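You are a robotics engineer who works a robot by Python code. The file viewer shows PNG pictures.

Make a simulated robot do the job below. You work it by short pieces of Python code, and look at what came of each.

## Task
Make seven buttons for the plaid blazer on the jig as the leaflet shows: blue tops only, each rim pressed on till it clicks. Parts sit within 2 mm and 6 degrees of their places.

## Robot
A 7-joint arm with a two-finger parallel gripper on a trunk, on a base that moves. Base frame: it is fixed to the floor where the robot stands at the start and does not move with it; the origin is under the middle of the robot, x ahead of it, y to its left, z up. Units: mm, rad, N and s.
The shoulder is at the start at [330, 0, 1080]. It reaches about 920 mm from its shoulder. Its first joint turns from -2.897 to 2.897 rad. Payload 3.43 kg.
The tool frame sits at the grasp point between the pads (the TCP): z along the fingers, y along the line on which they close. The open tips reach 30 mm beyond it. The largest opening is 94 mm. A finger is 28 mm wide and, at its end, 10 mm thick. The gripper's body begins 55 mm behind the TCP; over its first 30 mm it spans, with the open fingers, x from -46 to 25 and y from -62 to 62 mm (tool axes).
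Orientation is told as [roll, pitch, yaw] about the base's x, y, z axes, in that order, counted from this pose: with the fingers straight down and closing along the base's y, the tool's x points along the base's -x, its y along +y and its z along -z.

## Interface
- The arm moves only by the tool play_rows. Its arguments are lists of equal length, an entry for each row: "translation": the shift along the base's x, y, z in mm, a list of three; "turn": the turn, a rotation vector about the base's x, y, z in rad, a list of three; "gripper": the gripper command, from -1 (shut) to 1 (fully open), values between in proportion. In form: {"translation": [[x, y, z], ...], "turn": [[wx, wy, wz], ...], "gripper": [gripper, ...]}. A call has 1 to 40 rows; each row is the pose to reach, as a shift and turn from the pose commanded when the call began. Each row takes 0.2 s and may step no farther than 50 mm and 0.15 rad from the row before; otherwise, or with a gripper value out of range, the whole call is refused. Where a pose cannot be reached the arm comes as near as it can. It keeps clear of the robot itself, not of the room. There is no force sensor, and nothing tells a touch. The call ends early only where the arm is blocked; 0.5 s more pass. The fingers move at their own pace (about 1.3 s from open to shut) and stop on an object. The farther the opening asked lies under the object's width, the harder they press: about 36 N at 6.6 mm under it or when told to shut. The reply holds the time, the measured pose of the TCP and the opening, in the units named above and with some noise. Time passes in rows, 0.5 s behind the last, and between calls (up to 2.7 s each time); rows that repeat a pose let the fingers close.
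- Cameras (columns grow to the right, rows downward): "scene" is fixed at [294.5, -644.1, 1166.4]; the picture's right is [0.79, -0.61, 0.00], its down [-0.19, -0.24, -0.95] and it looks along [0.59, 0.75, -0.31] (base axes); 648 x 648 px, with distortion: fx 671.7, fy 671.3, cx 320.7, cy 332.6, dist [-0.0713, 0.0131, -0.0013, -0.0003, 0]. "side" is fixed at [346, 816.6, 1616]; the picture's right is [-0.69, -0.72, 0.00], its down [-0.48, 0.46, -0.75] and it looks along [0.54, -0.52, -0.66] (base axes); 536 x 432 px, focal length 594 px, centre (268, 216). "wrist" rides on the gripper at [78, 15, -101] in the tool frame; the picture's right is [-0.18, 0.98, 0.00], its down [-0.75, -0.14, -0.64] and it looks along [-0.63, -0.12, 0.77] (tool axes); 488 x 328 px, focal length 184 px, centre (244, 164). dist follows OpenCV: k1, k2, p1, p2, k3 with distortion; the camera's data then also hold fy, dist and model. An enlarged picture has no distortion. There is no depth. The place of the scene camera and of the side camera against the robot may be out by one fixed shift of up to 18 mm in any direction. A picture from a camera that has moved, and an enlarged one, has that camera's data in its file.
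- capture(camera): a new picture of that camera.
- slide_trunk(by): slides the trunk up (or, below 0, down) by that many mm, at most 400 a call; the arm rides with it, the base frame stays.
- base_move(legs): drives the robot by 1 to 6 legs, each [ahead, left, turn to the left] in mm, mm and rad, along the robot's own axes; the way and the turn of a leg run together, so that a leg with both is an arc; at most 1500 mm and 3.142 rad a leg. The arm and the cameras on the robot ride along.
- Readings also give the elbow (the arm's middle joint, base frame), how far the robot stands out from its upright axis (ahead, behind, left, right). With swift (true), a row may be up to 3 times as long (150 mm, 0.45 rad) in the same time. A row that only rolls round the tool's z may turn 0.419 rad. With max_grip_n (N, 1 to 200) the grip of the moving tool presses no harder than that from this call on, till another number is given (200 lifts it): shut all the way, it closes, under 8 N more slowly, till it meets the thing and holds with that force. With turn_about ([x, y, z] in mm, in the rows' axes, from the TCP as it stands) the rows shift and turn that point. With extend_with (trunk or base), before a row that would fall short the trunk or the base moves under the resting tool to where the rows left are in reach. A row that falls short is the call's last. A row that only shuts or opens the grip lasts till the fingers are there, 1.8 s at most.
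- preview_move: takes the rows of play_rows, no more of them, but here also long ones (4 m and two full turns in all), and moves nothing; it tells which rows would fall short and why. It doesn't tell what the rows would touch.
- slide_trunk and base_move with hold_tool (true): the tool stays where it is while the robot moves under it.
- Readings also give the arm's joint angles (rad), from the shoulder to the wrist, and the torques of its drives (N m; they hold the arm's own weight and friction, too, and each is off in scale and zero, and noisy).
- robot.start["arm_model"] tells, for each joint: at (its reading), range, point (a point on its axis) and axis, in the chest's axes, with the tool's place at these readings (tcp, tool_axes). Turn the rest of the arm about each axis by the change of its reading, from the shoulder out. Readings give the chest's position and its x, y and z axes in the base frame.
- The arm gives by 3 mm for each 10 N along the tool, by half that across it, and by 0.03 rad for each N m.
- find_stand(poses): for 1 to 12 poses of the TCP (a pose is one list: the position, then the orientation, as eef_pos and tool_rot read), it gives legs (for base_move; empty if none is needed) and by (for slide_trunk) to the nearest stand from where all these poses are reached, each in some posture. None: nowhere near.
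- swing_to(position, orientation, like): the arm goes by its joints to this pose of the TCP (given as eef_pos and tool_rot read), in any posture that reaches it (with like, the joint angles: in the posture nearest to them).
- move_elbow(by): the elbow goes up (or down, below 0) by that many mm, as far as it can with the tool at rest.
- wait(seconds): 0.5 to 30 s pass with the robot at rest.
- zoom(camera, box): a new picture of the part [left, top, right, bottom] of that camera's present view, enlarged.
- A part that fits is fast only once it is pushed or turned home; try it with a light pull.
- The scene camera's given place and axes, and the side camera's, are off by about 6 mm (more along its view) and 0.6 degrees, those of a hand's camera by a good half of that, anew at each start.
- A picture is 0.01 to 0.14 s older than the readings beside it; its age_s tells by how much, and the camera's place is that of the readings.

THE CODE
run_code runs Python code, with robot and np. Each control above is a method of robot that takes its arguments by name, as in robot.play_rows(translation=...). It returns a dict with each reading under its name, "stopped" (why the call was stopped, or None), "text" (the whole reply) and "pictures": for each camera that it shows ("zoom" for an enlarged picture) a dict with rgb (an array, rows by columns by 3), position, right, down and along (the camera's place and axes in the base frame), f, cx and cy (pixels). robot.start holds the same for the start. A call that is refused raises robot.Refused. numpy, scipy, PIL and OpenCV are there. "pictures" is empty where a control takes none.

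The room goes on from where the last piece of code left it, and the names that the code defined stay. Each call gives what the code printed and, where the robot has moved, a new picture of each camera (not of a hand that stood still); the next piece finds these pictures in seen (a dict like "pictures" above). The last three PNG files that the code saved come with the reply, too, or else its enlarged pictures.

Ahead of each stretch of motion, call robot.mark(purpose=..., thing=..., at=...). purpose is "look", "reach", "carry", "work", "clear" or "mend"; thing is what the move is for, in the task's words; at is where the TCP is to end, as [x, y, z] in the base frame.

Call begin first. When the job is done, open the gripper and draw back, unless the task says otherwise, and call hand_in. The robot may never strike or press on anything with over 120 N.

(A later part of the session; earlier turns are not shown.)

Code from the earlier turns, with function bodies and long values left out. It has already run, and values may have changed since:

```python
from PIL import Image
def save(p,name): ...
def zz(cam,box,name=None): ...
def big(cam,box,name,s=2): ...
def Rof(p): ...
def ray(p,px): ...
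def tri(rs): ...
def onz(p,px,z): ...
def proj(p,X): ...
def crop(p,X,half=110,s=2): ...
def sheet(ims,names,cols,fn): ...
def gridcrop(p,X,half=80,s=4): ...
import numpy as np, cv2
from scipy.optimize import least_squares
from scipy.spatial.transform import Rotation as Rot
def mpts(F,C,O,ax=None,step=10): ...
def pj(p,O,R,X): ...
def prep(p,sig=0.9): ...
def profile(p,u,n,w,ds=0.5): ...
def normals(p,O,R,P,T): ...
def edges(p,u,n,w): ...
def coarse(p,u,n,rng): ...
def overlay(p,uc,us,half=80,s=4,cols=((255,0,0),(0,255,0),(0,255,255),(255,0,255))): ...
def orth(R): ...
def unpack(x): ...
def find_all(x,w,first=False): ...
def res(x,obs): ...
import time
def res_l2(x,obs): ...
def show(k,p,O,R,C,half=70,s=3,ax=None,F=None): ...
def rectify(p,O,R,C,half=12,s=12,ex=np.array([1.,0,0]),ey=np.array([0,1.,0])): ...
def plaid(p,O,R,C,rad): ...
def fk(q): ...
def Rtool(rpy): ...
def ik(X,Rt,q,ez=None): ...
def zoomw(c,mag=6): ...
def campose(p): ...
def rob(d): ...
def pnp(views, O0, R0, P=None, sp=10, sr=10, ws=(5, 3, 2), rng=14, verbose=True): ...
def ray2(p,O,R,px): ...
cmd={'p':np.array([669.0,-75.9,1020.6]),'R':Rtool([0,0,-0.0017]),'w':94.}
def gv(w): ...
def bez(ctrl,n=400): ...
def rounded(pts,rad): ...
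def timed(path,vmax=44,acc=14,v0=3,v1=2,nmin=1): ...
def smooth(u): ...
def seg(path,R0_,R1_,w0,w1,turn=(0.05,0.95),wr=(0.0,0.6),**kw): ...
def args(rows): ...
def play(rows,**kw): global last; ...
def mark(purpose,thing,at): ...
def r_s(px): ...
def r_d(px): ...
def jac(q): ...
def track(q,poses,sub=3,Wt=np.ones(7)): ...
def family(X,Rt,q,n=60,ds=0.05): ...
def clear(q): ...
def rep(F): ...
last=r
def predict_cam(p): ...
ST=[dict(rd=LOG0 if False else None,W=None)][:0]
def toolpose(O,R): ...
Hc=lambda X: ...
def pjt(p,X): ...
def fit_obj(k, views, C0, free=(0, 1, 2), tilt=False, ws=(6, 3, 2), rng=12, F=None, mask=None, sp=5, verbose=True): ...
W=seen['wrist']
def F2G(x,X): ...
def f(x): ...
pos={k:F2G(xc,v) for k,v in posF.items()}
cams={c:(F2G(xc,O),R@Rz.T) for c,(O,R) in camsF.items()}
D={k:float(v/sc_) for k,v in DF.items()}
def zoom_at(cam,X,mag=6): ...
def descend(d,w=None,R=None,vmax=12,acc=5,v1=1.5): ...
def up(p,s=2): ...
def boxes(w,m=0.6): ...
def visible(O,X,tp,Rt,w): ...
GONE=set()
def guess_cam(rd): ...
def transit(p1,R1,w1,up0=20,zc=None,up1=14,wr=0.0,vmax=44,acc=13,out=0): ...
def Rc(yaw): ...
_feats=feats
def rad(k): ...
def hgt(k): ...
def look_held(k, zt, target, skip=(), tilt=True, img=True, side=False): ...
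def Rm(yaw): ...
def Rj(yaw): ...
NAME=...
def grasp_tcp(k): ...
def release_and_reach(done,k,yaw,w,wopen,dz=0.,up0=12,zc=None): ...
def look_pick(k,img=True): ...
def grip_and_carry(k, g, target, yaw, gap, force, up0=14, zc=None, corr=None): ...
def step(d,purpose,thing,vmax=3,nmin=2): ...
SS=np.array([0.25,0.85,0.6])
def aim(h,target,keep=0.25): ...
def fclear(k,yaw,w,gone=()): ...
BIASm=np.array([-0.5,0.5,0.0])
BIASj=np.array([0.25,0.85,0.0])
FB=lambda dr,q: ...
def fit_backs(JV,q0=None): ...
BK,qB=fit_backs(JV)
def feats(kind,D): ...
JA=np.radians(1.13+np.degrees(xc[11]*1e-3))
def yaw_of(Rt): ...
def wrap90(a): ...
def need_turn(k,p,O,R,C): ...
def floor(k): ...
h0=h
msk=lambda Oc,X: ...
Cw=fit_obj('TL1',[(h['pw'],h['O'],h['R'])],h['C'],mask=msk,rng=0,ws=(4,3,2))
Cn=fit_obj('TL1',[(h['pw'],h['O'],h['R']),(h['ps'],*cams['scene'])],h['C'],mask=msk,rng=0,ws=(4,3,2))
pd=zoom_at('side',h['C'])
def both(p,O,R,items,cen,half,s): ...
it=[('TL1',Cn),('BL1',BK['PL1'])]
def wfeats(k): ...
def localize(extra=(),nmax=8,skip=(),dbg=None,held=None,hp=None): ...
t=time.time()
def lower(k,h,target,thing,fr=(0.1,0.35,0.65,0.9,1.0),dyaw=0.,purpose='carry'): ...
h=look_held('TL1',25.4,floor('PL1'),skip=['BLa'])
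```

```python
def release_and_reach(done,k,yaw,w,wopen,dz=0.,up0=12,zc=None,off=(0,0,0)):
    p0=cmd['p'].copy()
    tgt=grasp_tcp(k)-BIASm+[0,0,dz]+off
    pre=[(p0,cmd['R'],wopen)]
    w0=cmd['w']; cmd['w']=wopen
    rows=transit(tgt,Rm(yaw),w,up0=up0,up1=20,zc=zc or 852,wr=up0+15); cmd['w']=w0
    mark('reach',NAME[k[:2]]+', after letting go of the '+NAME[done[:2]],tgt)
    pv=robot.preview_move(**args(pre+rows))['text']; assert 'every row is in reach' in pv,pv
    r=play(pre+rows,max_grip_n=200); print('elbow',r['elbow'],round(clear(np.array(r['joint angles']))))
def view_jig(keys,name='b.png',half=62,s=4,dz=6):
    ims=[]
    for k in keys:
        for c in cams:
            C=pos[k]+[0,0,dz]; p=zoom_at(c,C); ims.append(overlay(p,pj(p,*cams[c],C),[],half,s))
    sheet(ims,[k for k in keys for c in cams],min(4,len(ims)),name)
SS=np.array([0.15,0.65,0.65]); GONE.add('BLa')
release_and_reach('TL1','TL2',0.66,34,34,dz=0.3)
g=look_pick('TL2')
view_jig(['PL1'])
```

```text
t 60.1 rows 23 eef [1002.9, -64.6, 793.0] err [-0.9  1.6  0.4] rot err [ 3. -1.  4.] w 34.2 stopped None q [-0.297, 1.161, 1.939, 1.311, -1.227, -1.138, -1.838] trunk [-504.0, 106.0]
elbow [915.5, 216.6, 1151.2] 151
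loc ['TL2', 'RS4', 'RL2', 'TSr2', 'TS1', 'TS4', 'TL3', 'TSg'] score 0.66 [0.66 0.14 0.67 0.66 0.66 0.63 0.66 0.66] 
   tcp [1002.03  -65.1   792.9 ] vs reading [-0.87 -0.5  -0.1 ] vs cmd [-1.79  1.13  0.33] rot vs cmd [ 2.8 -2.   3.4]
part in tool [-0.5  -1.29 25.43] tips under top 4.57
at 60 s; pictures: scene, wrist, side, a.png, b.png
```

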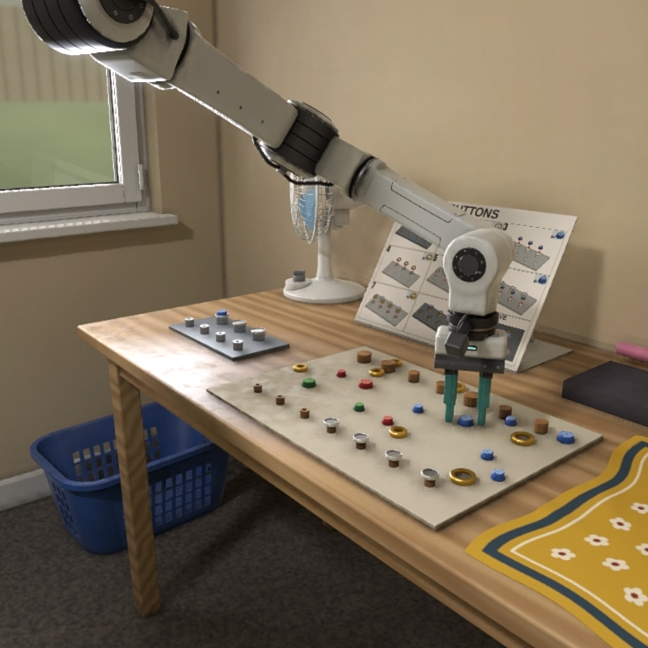

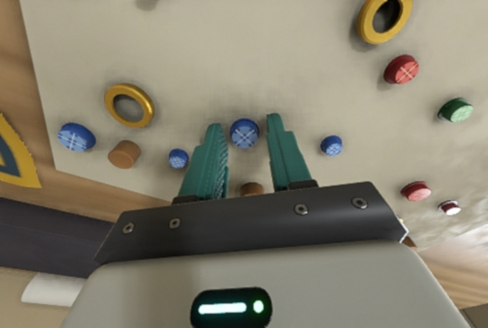

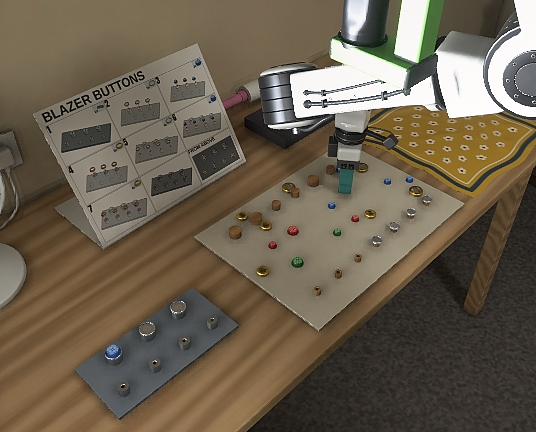

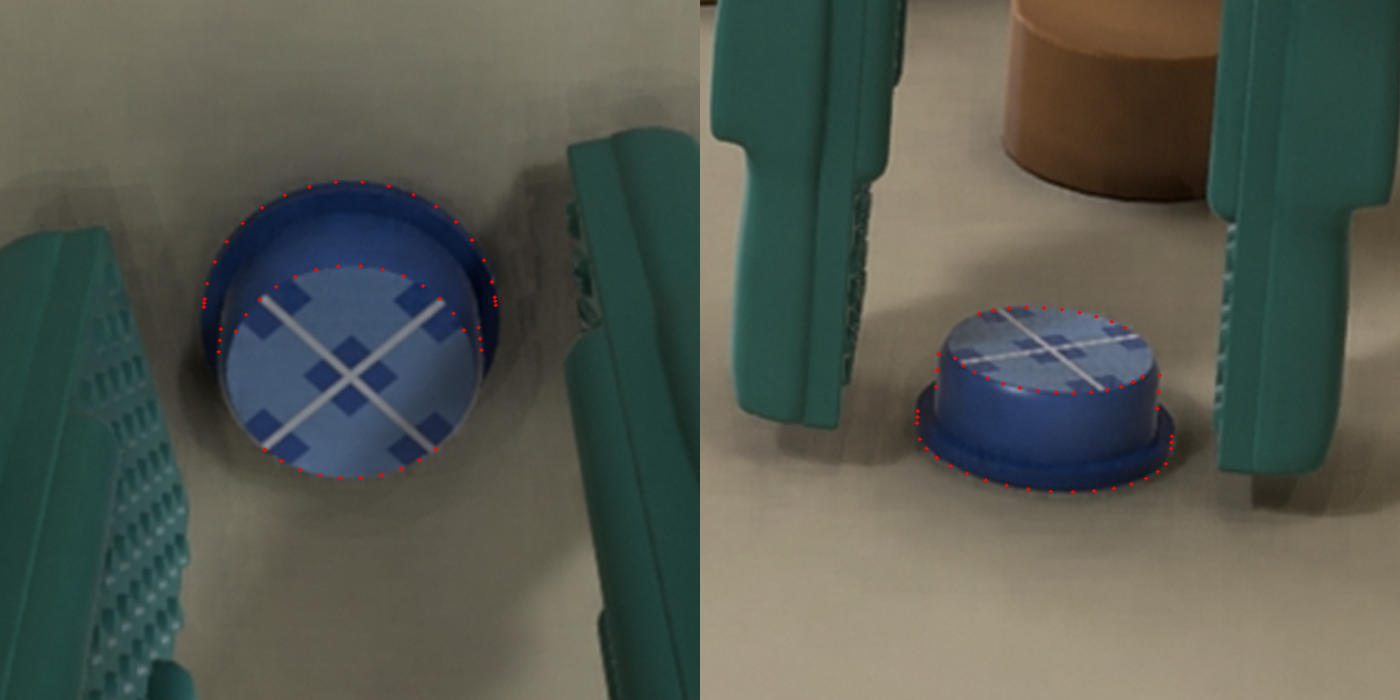

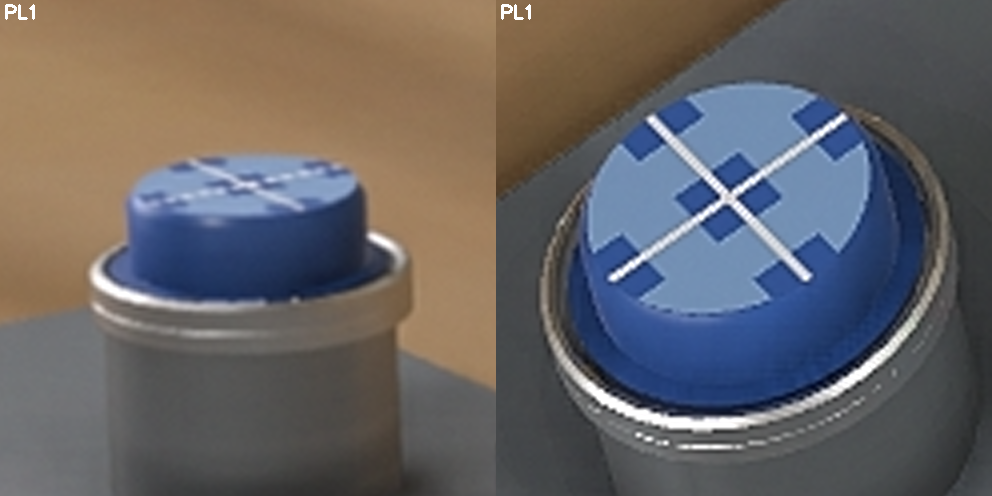

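```python
def feats(kind,D):
    if kind[0]=='B': return FB(D['dr'] if kind[1]=='L' else 0.,qB)[:4]
    if kind[0]=='U': return _feats('T'+kind[1],D)[:3]
    return _feats(kind,D)
TP={}
def measure_top(pk,name,img=None):
    C0=floor(pk)+[0,0,D['T_h']]; vs=[(zoom_at(c,C0),*cams[c]) for c in cams]
    C=fit_obj(name,vs,C0,rng=4,ws=(3,2,2)); a=plaid(*vs[1],C,9 if name[1]=='L' else 5.6)
    print(name,'vs back',(C-C0).round(2),'vs post',(C-pos[pk]).round(2),'plaid vs jig',round(a[0]-np.degrees(JA),2)); pos[name]=C; TP[pk]=C
    if img: sheet([show(name,*v,C,62,4) for v in vs],['',''],2,img)
measure_top('PL1','ULa')
dy=need_turn('TL2',g['pw'],g['O'],g['R'],pos['TL2'])
zt=grip_and_carry('TL2',g,floor('PL2'),yaw_of(g['Rt'])+dy,5.5,12,up0=18)
h=look_held('TL2',zt,floor('PL2'),skip=['BLb'])
print(np.degrees(need_turn('TL2',h['pw'],h['O'],h['R'],h['C'])))
```

```text
ULa fit [970.48 580.18 787.64] shift [-0.22 -0.15  0.2 ] tilt deg  cost/pt 0.047
ULa vs back [-0.22 -0.15  0.2 ] vs post [ 0.21 -0.03 11.64] plaid vs jig -0.1
plaid -18.84 centre off -0.01 0.05
t 65.8 rows 21 eef [970.9, 510.3, 818.2] err [-0.   1.7 -0.2] rot err [-3.  2. -3.] w 20.3 stopped None q [-1.351, 1.328, 2.089, 1.121, -1.567, -1.007, -0.843] trunk [-504.0, 106.0]
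elbow [692.2, 492.8, 1202.2] 66
loc ['PS3', 'PS2', 'PS1', 'BLc'] score 0.82 [0.82 0.82 0.82 0.58 0.82 0.82 0.82 0.82] 
   tcp [971.21 508.74 818.3 ] vs reading [ 0.31 -1.56  0.1 ] vs cmd [ 0.3   0.13 -0.07] rot vs cmd [-3.7  2.1 -4.1]
TL2 fit [970.86 508.38 794.06] shift [-0.22 -0.28  1.19] tilt deg [0.7 0.5] cost/pt 0.066
in tool [ 0.36  0.04 24.24] bottom vs target [-0.68 -1.6   6.62]
plaid 1.02 centre off 0.03 0.01
0.04687483218571672
at 66 s; pictures: scene, wrist, side, a.png
```

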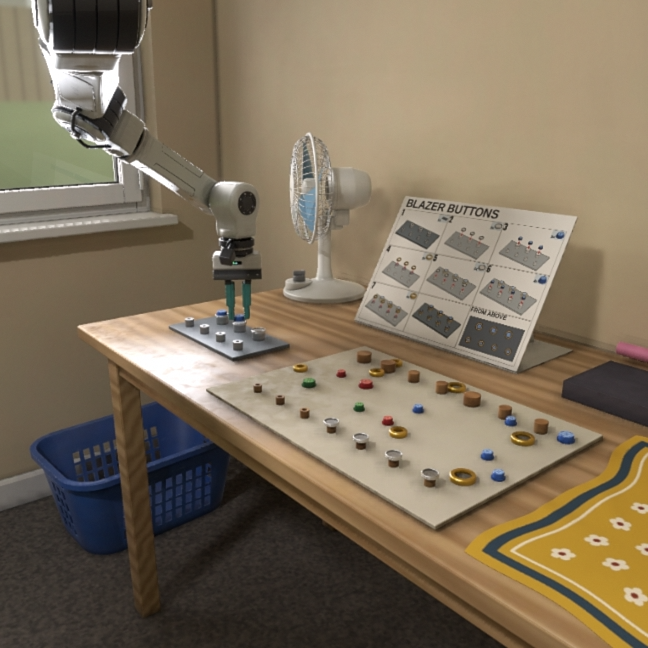

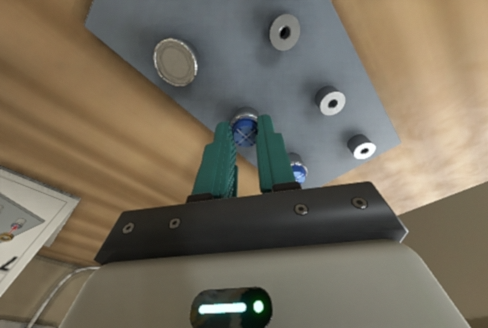

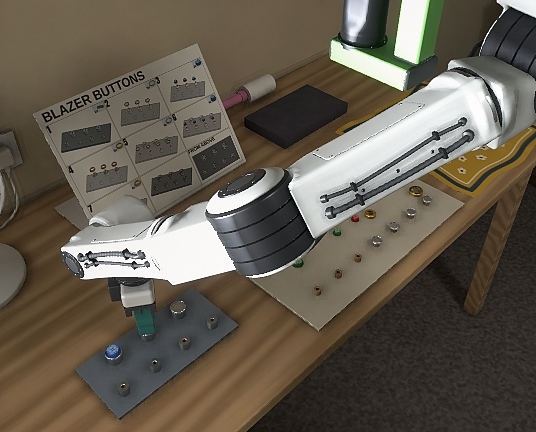

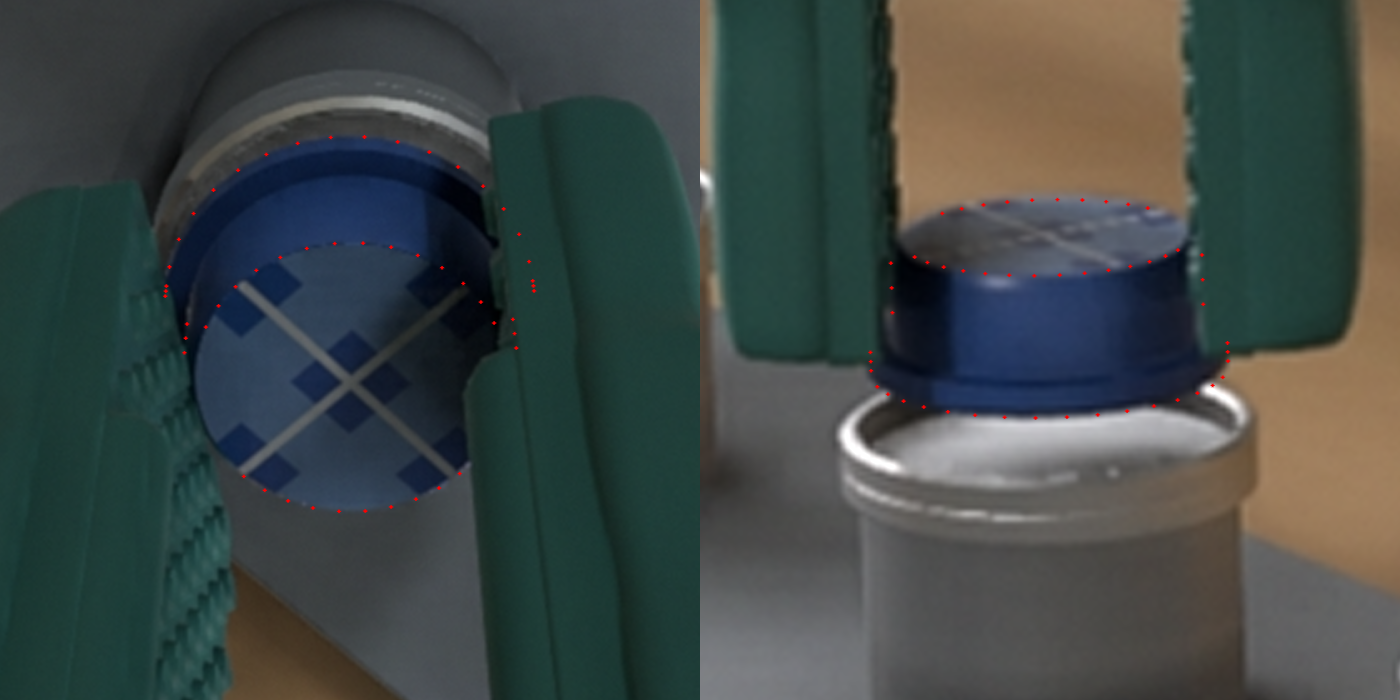

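```python
def look_seated(k,h,target,skip=()):
    O,R,tp,Rt=localize(held=(rad(k),(h['ct'][2],h['ct'][2]+hgt(k))),skip=skip)
    C=tp+Rt@h['ct']; ax=Rt@h['Rt'].T@h['ax']; Cb=C-ax*hgt(k); print('if not slipped: bottom vs target',(Cb-target).round(2))
    ps=zoom_at('scene',C-[0,0,6]); pw=zoomw(pjt(W,[0,0,h['ct'][2]+4]),5 if k[1]=='L' else 6)['pictures']['zoom']
    a=show(k,pw,O,R,C,140,2.5,ax); P=mpts(feats(k,D),C,cams['scene'][0],ax)[0]
    b=overlay(ps,pj(ps,*cams['scene'],C-[0,0,8]),[pj(ps,*cams['scene'],P)],70,5)
    Image.fromarray(np.hstack([a,b])).save('a.png')
    return dict(C=C,ax=ax,Cb=Cb,ct=h['ct'],tp=tp,Rt=Rt,O=O,R=R,pw=pw,ps=ps)
lower('TL2',h,floor('PL2')+[0,0,0.0],'large blue top into its back',fr=(0.1,0.3,0.55,0.8,1.0))
h2=look_seated('TL2',h,floor('PL2'),skip=['BLb'])
```

```text
aim [ 0.79  1.2  -7.16]
t 67.0 rows 5 eef [971.3, 510.9, 812.5] err [-0.4  1.1  1.3] rot err [-2. -1. -3.] w 20.3 stopped None q [-1.346, 1.314, 2.087, 1.098, -1.564, -1.002, -0.833] trunk [-504.0, 106.0]
loc ['PS3', 'PS2', 'BLc', 'PS1'] score 0.82 [0.82 0.82 0.82 0.59 0.82 0.81 0.82 0.82] 
   tcp [971.86 510.2  812.32] vs reading [ 0.56 -0.7  -0.18] vs cmd [0.15 0.38 1.11] rot vs cmd [-2.2 -0.5 -3.4]
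if not slipped: bottom vs target [ 0.05 -0.09  0.64]
at 67 s; pictures: scene, wrist, side, a.png
```

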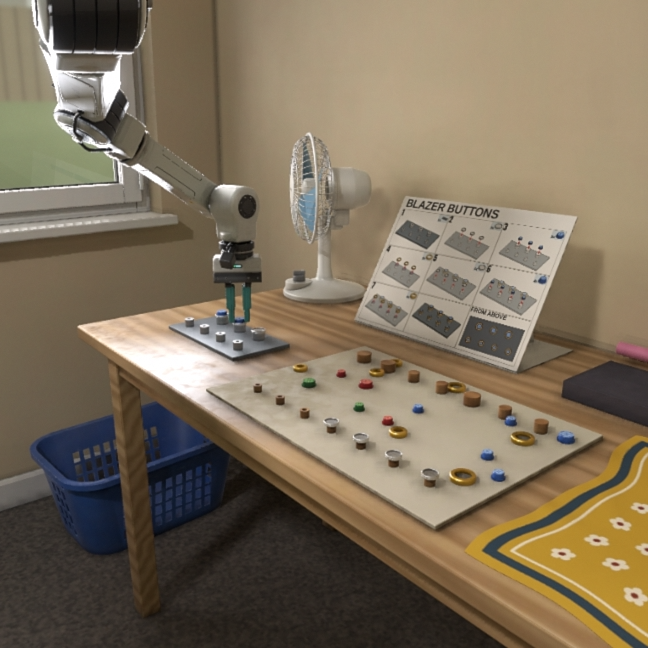

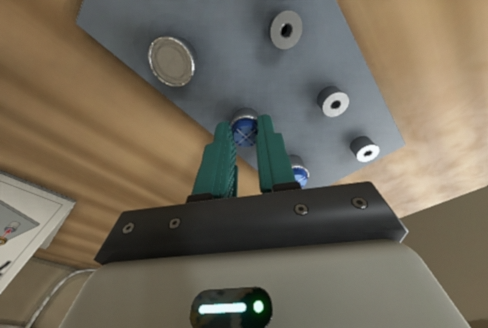

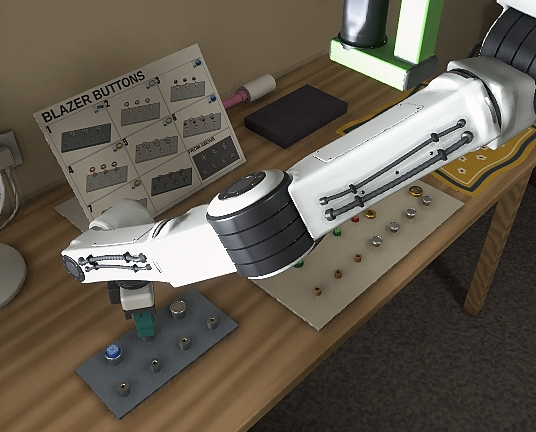

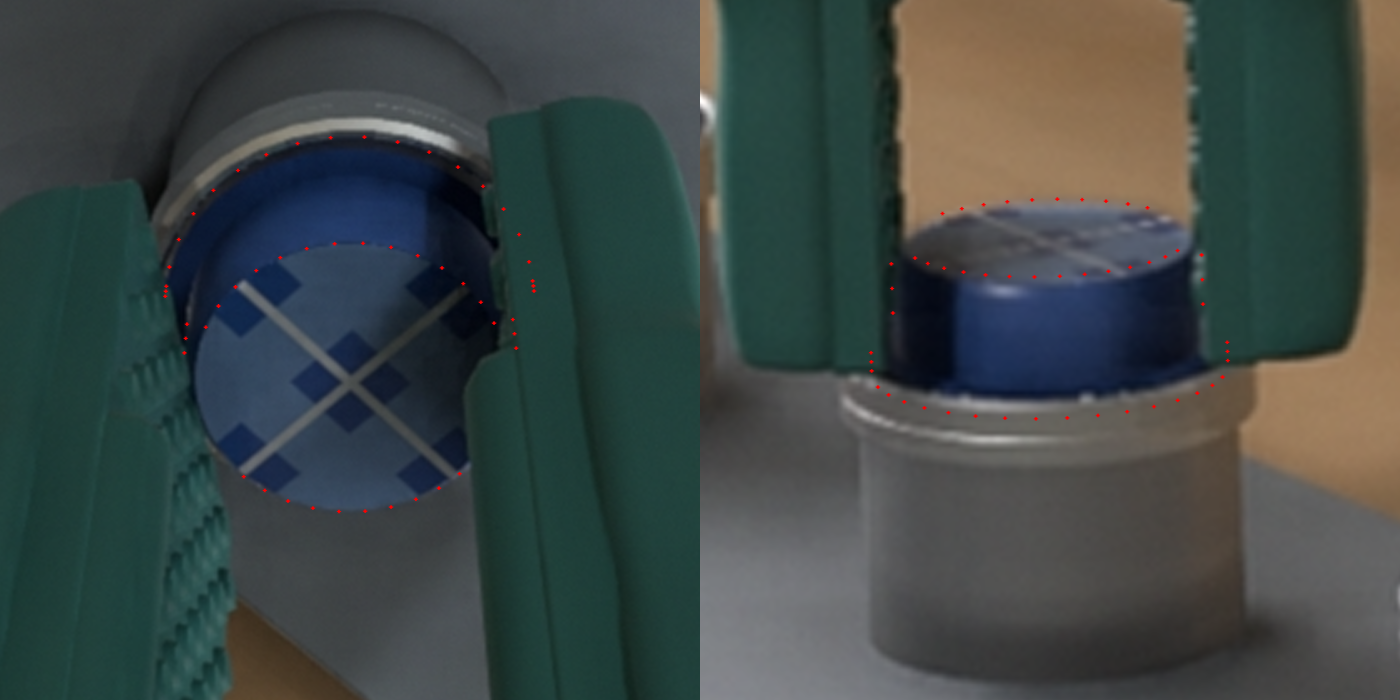

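```python
GONE.add('BLb'); BIASm=np.array([-0.8,0.7,0.1]); RBm=np.array([-0.001,0.0,0.0]); RBj=np.array([0.0,0.001,0.0])
release_and_reach('TL2','TL3',1.1,33,33,dz=0.3)
g=look_pick('TL3')
measure_top('PL2','ULb','b.png')
```

```text
t 72.7 rows 24 eef [1069.9, -187.7, 792.4] err [-1.6  0.5 -0.1] rot err [-5.  1.  1.] w 33.5 stopped None q [0.166, 1.122, 1.71, 0.646, -1.398, -1.131, -1.983] trunk [-504.0, 106.0]
elbow [904.5, 58.7, 1140.1] 160
loc ['TL3', 'RL2', 'TS2', 'TSr2'] score 0.67 [0.67 0.2  0.66 0.67 0.66 0.63 0.67 0.66] 
   tcp [1070.31 -187.56  793.13] vs reading [0.41 0.14 0.73] vs cmd [-1.22  0.68  0.66] rot vs cmd [-4.8 -0.2  0.4]
part in tool [-0.34 -0.29 25.66] tips under top 4.34
ULb fit [971.71 510.06 787.65] shift [0.28 0.17 0.21] tilt deg  cost/pt 0.047
ULb vs back [0.28 0.17 0.21] vs post [ 0.12 -0.21 11.64] plaid vs jig -0.01
at 73 s; pictures: scene, wrist, side, a.png, b.png
```

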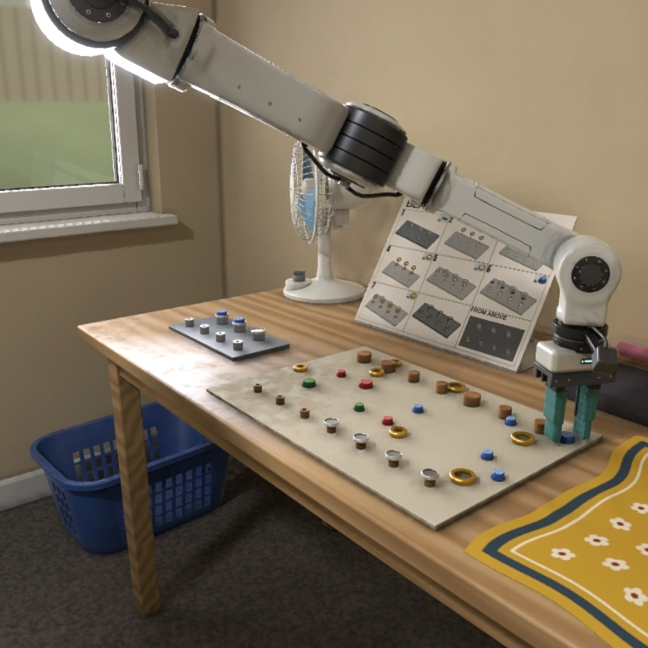

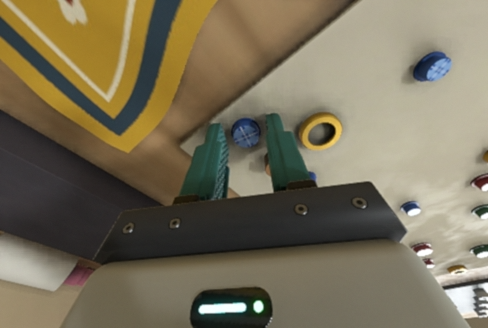

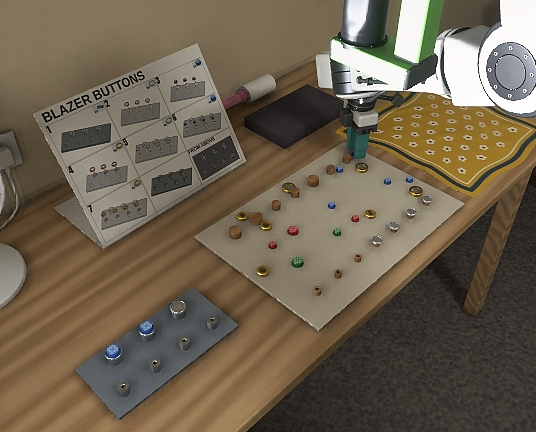

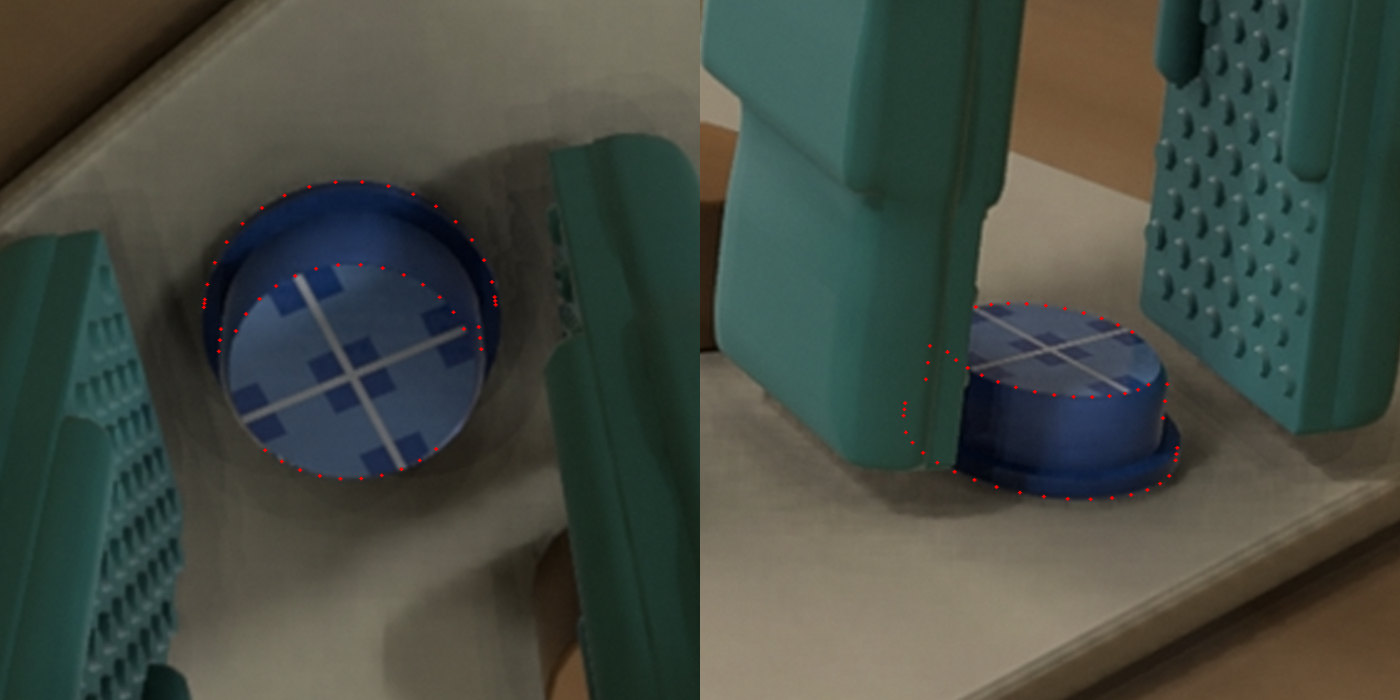

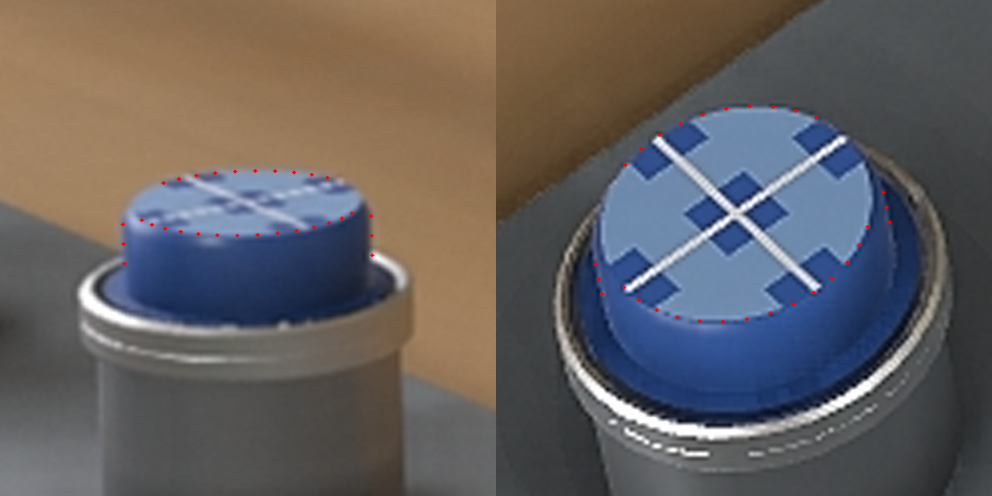

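```python
dy=need_turn('TL3',g['pw'],g['O'],g['R'],pos['TL3'])
g['ct']=g['ct']+[0.6,0,-0.6]
zt=grip_and_carry('TL3',g,floor('PL3'),yaw_of(g['Rt'])+dy,5.5,12,up0=24,zc=855)
h=look_held('TL3',zt,floor('PL3'),skip=['BLc'])
print(np.degrees(need_turn('TL3',h['pw'],h['O'],h['R'],h['C'])))
```

```text
plaid -12.08 centre off -0.13 0.05
t 78.9 rows 23 eef [971.6, 440.8, 816.9] err [-1.1  1.3 -1.1] rot err [7. 1. 0.] w 20.1 stopped None q [-1.318, 1.349, 2.126, 1.312, -1.468, -0.988, -1.422] trunk [-504.0, 106.0]
elbow [706.1, 491.4, 1210.1] 63
loc ['PS4', 'PS3'] score 0.9 [0.9 0.9 0.9 0.9 0.9 0.9 0.9 0.9] 
   tcp [972.86 439.65 817.83] vs reading [ 1.26 -1.15  0.93] vs cmd [ 0.19  0.16 -0.18] rot vs cmd [ 6.8  1.1 -0.4]
TL3 fit [972.74 439.54 792.08] shift [-0.07 -0.28 -0.69] tilt deg [ 0.4 -0.5] cost/pt 0.061
in tool [ 2.900e-01 -1.000e-02  2.575e+01] bottom vs target [-0.17 -0.47  4.64]
plaid 0.63 centre off 0.03 0.09
0.43712710391568604
at 79 s; pictures: scene, wrist, side, a.png
```

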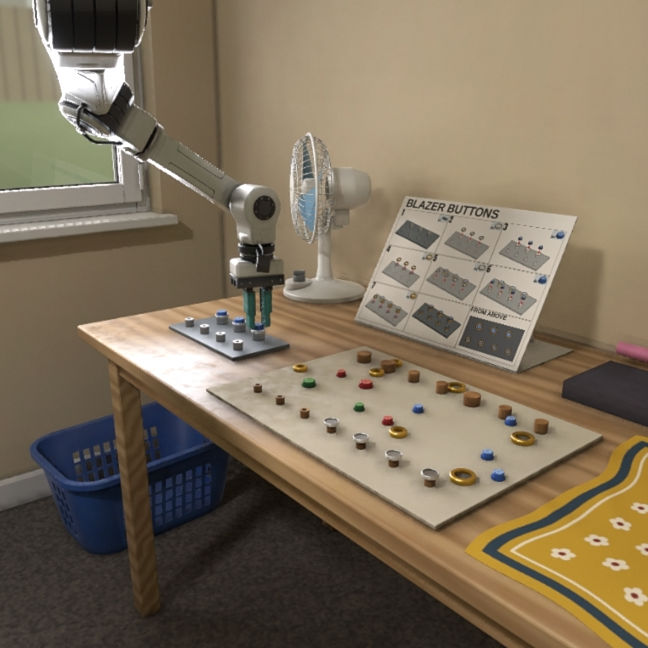

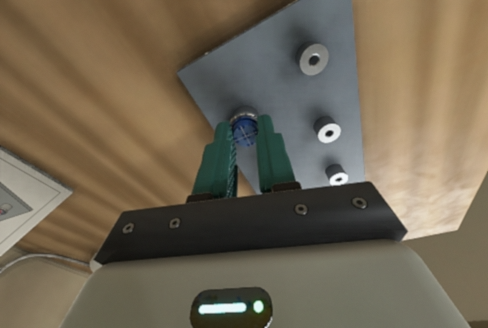

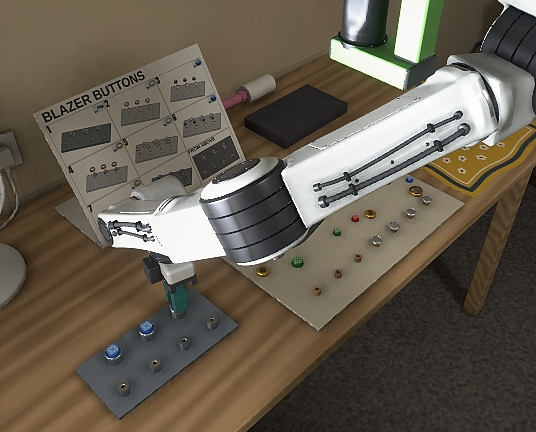

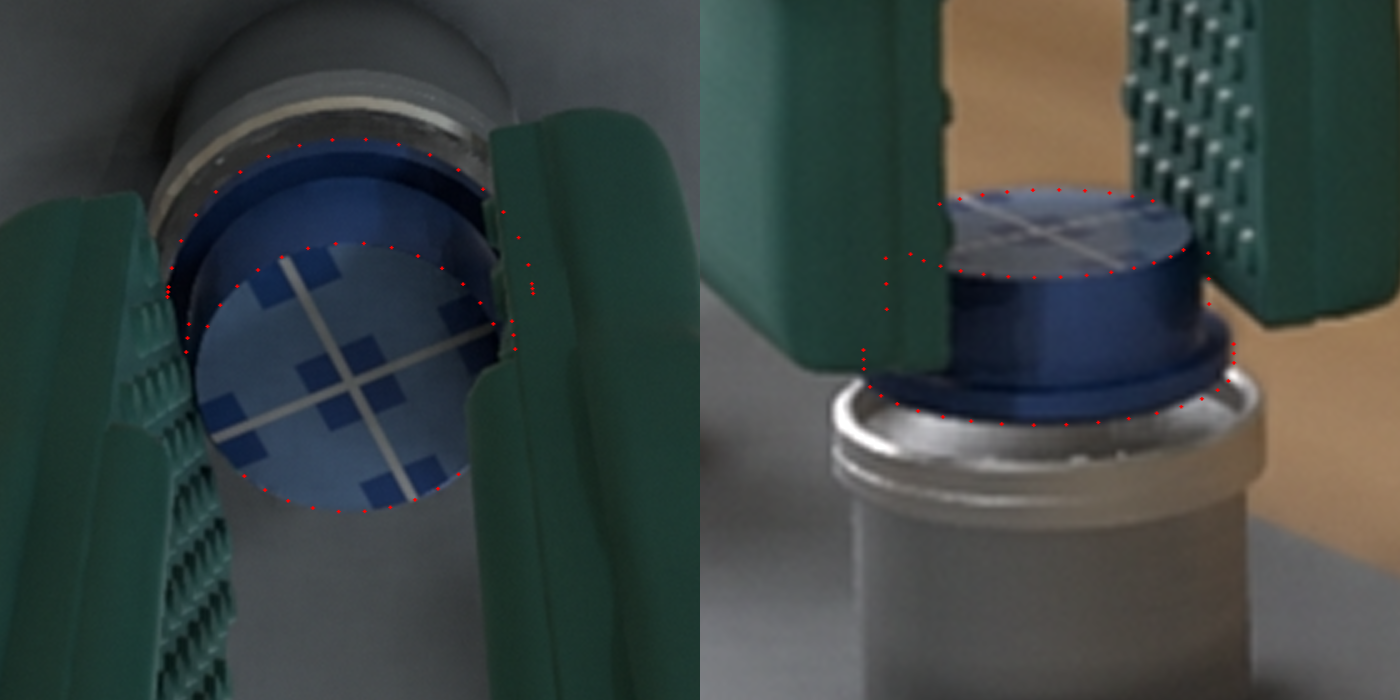

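```python
SS=np.array([0.15,0.5,0.8])
lower('TL3',h,floor('PL3')+[0,0,0.1],'large blue top into its back',fr=(0.15,0.45,0.8,1.0),dyaw=0.005)
h2=look_seated('TL3',h,floor('PL3'),skip=['BLc'])
```

```text
aim [ 0.21  0.21 -5.27]
t 80.1 rows 4 eef [972.8, 439.9, 812.4] err [-0.1  0.2 -0.3] rot err [ 1. -5.  5.] w 20.1 stopped None q [-1.321, 1.337, 2.124, 1.302, -1.466, -0.979, -1.419] trunk [-504.0, 106.0]
loc ['PS4', 'PS3'] score 0.89 [0.89 0.89 0.89 0.89 0.89 0.89 0.89 0.89] 
   tcp [972.72 440.29 813.21] vs reading [-0.08  0.39  0.81] vs cmd [-0.16  0.59  0.47] rot vs cmd [ 1.1 -5.6  3.8]
if not slipped: bottom vs target [-0.08 -0.03  0.02]
at 80 s; pictures: scene, wrist, side, a.png
```

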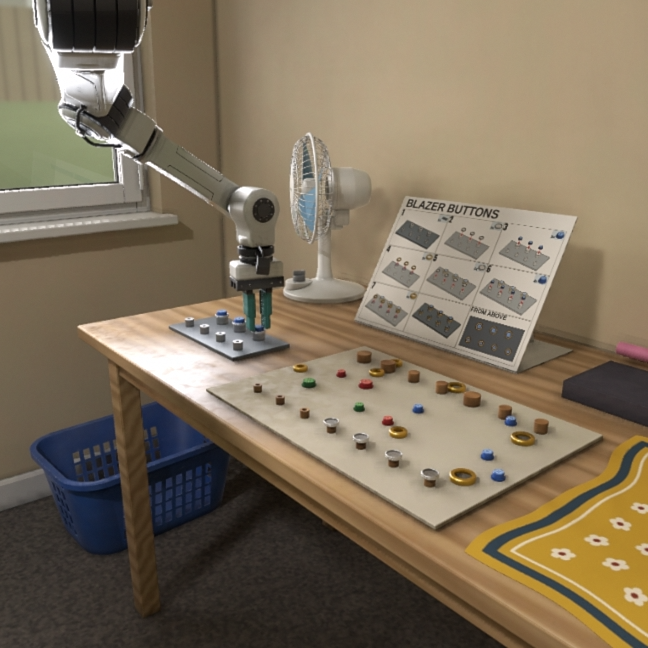

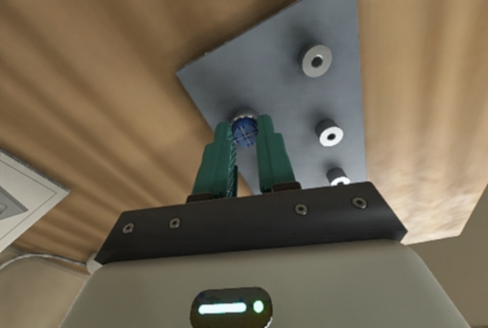

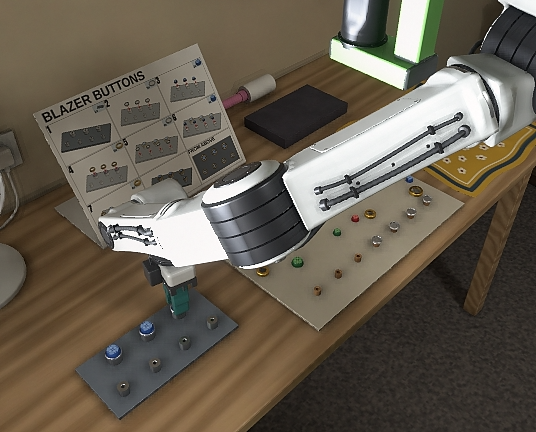

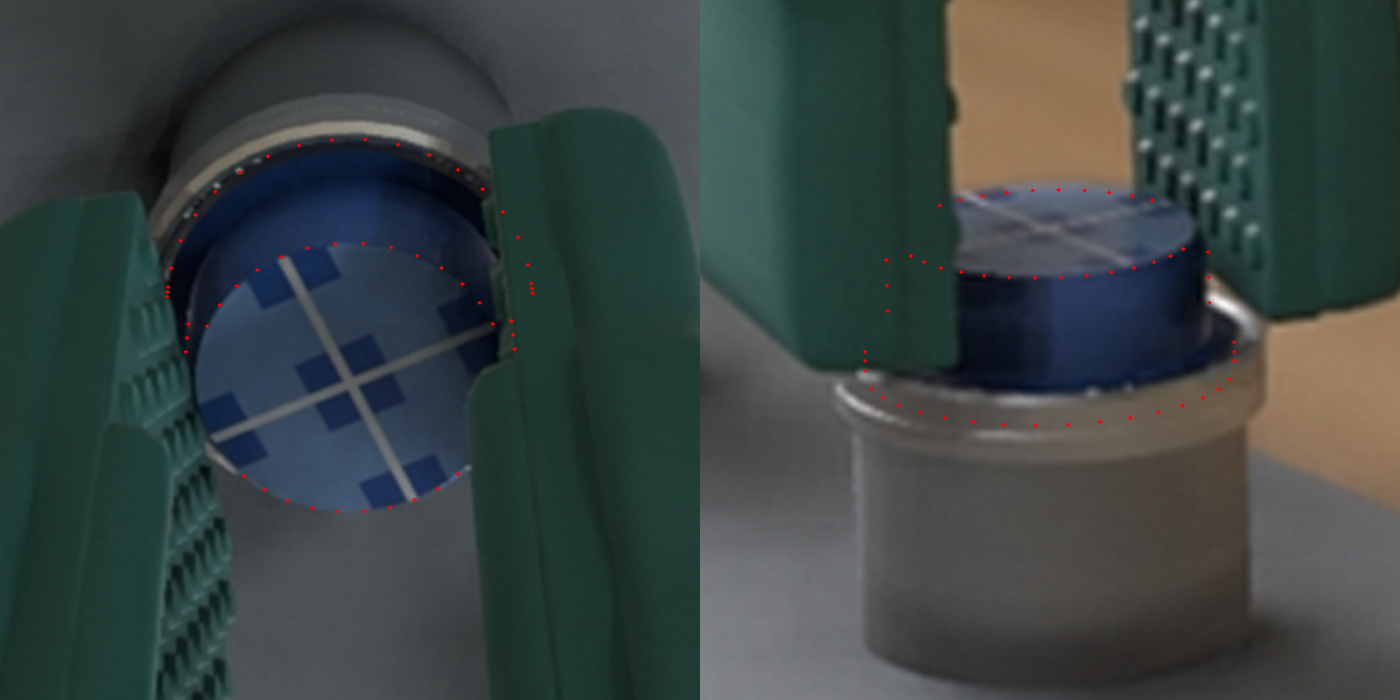

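```python
GONE.add('BLc'); BIASm=np.array([-0.9,0.7,0.2]); RBm=np.array([0.0,0.001,0.0]); RBj=np.array([-0.001,0.002,0.0])
print(fclear('RL1',-0.2,44))
release_and_reach('TL3','RL1',-0.2,44,33,dz=0.6,zc=855)
g=look_pick('RL1')
measure_top('PL3','ULc','b.png')
```

```text
Traceback (most recent call last):
  File "code54", line 3, in <module>
    print(fclear('RL1',-0.2,44))
          ~~~~~~^^^^^^^^^^^^^^^
  File "code42", line 10, in fclear
    obs=[(j,pos[j],rad(j)) for j in pos if j!=k and j not in GONE and j not in gone and j[0]!='P']+[(j,C,r_) for j,(C,r_) in WOOD.items()]+[(j+'stand',pos[j],7) for j in pos if j[0]=='B' and j!=k]
                   ~~~^^^
  File "code32", line 44, in rad
    def rad(k): return {'B':D['B_r'],'T':D['T_f'],'R':D['R_r'],'P':D['P_r']}[k[0]]+(D['dr'] if k[1]=='L' else 0)
                       ~~~~~~~~~~~~~~~~~~~~~~~~~~~~~~~~~~~~~~~~~~~~~~~~~~~~~^^^^^^
KeyError: 'U'
at 80 s; pictures: none, as the robot has not moved
```

```python
def rad(k): return {'B':D['B_r'],'T':D['T_f'],'U':D['T_f'],'R':D['R_r'],'Q':D['R_r'],'P':D['P_r']}[k[0]]+(D['dr'] if k[1]=='L' else 0)
print(fclear('RL1',-0.2,44))
release_and_reach('TL3','RL1',-0.2,44,33,dz=0.6,zc=855)
g=look_pick('RL1')
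measure_top('PL3','ULc','b.png')
```

```text
(9.5, 'W4')
t 85.0 rows 21 eef [1090.3, 30.8, 791.3] err [-0.5  0.9  1. ] rot err [-0.  3.  0.] w 44.2 stopped None q [-0.389, 1.227, 2.009, 1.075, -1.449, -1.037, -0.597] trunk [-504.0, 106.0]
elbow [914.4, 253.2, 1168.3] 138
loc ['RL1', 'RS2', 'TS4', 'RL2'] score 0.63 [0.63 0.63 0.63 0.56 0.63 0.62 0.62 0.63] 
   tcp [1089.97   30.75  791.3 ] vs reading [-0.33 -0.05 -0.  ] vs cmd [-0.86  0.88  1.01] rot vs cmd [ 1.3  5.3 -1.7]
part in tool [-0.16 -0.18 25.81] tips under top 4.19
ULc fit [972.92 440.08 787.63] shift [ 0.06 -0.    0.19] tilt deg  cost/pt 0.054
ULc vs back [ 0.06 -0.    0.19] vs post [ 0.03 -0.24 11.62] plaid vs jig 0.28
at 85 s; pictures: scene, wrist, side, a.png, b.png
```

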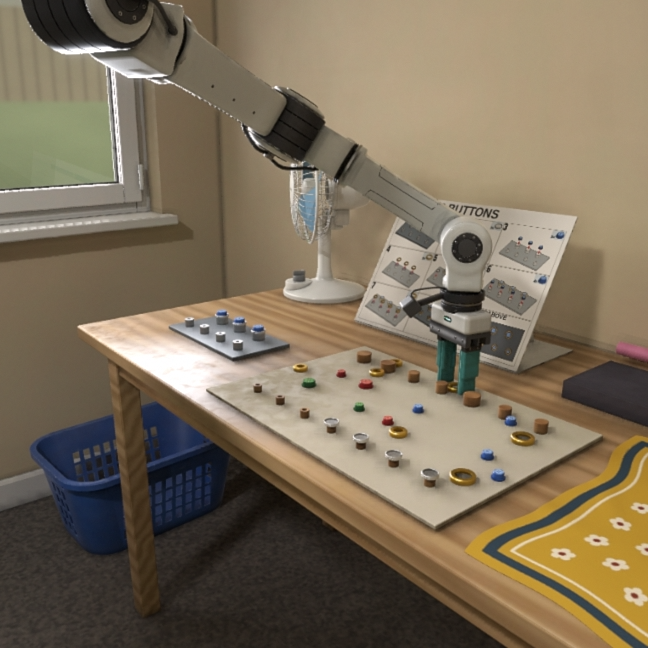

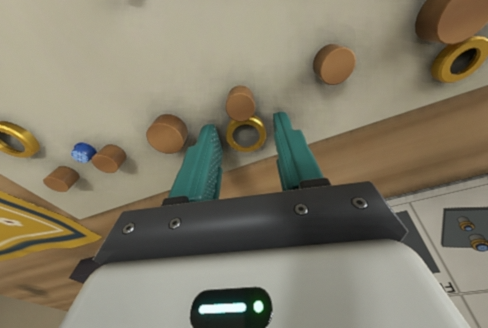

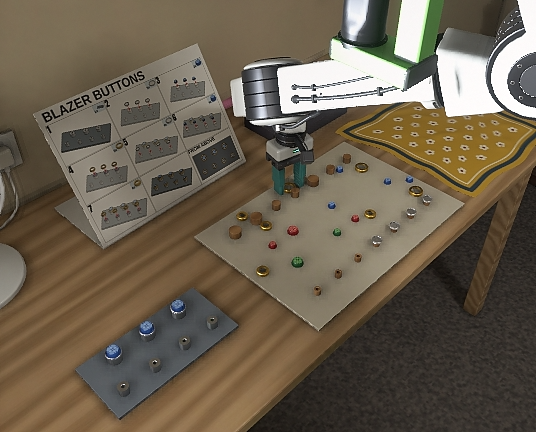

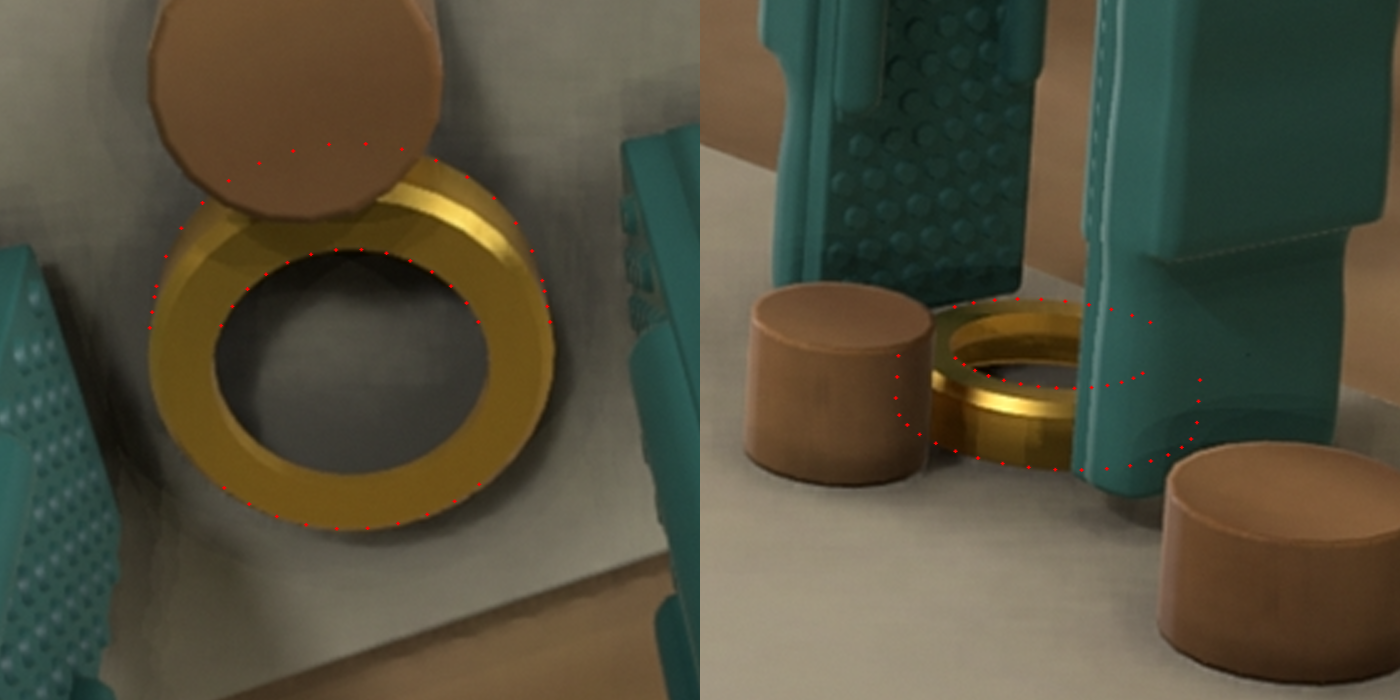

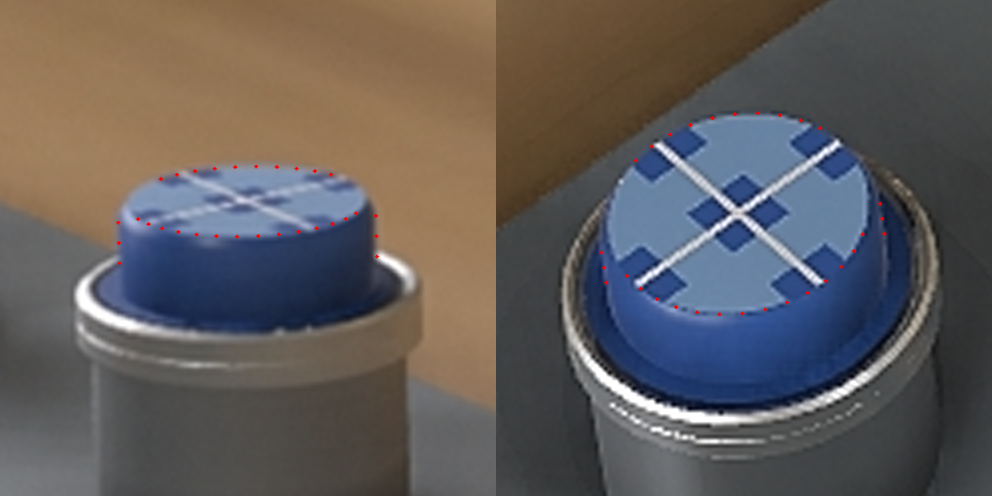

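```python
def transit(p1,R1,w1,up0=20,zc=None,up1=14,wr=0.0,vmax=44,acc=13,away=(0,0),inn=(0,0)):
    p0=cmd['p'].copy(); p1=np.array(p1,float)
    zc=zc or max(p0[2]+up0+25,p1[2]+up1+15)
    a=np.r_[p0[:2]+away,zc]; b=np.r_[p1[:2]+inn,zc]; L=np.linalg.norm(b-a)
    path=rounded([p0,a,b,p1],[(zc-p0[2]-up0,min(90,L/2)),(min(90,L/2),max(zc-p1[2]-up1*0.6,1))])
    s=np.r_[0,np.cumsum(np.linalg.norm(np.diff(path,axis=0),axis=1))]; Lp=s[-1]
    g=np.linspace(0,Lp,800)
    v=np.minimum.reduce([np.full_like(g,vmax),np.sqrt(9+2*6*np.minimum(g,up0)+2*acc*np.maximum(g-up0,0)),np.sqrt(4+2*4*np.minimum(Lp-g,15)+2*acc*np.maximum(Lp-g-15,0))])
    t=np.r_[0,np.cumsum(np.diff(g)/(0.5*(v[1:]+v[:-1])))]; n=int(np.ceil(t[-1]))
    rv=Rot.from_matrix(R1@cmd['R'].T).as_rotvec(); t0=np.interp(up0,g,t)/t[-1]; t1=np.interp(Lp-up1,g,t)/t[-1]
    while True:
        tt=np.arange(1,n+1)/n; al=smooth((tt-t0)/(t1-t0))
        if np.abs(np.diff(np.r_[0,al])).max()*np.linalg.norm(rv)<0.145: break
        n+=1
    si=np.interp(tt*t[-1],t,g); P=np.stack([np.interp(si,s,path[:,j]) for j in range(3)],1)
    return [(P[i],Rot.from_rotvec(rv*al[i]).as_matrix()@cmd['R'],w1 if si[i]>=wr else cmd['w']) for i in range(n)]
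def grip_and_carry(k,g,target,yaw,gap,force,up0=14,zc=None,corr=None,away=(0,0),up1=14):
    p0=cmd['p'].copy(); pre=[]
    ct=g['ct'].copy()
    if corr is not None:
        p0=p0+corr; pre=[(p0,cmd['R'],cmd['w'])]; ct=ct-g['Rt'].T@corr
    ct[1]=0
    R1=Rj(yaw)
    tgt=target+[0,0,gap+hgt(k)]-Rtool([0,0,yaw])@ct-BIASj
    sv=dict(cmd); cmd['p']=p0; cmd['w']=0
    rows=transit(tgt,R1,0,up0=up0,up1=up1,zc=zc or 850,away=away); cmd.update(sv)
    rows=pre+[(p0,cmd['R'],0)]+rows
    pv=robot.preview_move(**args(rows))['text']; assert 'every row is in reach' in pv,pv
    mark('carry',NAME[k[:2]]+' to its place on the jig',tgt)
    GONE.add(k)
    r=play(rows,max_grip_n=force); print('elbow',r['elbow'],round(clear(np.array(r['joint angles']))))
    return ct[2]
def seat(pk): return np.r_[(TP[pk][:2]+BK[pk][:2])/2,pos[pk][2]]
BIASj=np.array([0.2,0.5,0.0])
zt=grip_and_carry('RL1',g,seat('PL1'),0.95,11.5,200,up0=24,zc=858,corr=np.array([0,0,-1.4]),away=(5,-1),up1=18)
h=look_held('RL1',zt,seat('PL1'),skip=['ULa'])
print(last['joint torques'])
```

```text
t 90.3 rows 22 eef [968.9, 580.7, 819.8] err [-1.4  1.1  0.5] rot err [-2.  2.  3.] w 31.2 stopped None q [-1.332, 1.278, 2.026, 0.841, -1.648, -1.042, -0.513] trunk [-504.0, 106.0]
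elbow [700.6, 484.1, 1187.5] 72
loc ['ULb', 'PS2', 'PS1'] score 0.77 [0.77 0.77 0.77 0.74 0.77 0.76 0.77 0.77] 
   tcp [970.14 580.18 819.39] vs reading [ 1.24 -0.52 -0.41] vs cmd [-0.17  0.54  0.09] rot vs cmd [-3.1  0.5  2.8]
RL1 fit [970.12 580.11 795.87] shift [0.05 0.03 0.89] tilt deg [-0.1 -0.2] cost/pt 0.037
in tool [-5.000e-02 -2.000e-02  2.352e+01] bottom vs target [-0.46 -0.13 12.48]
[-0.51, 34.95, -7.17, -0.11, -1.23, -0.14, 0.11]
at 90 s; pictures: scene, wrist, side, a.png
```

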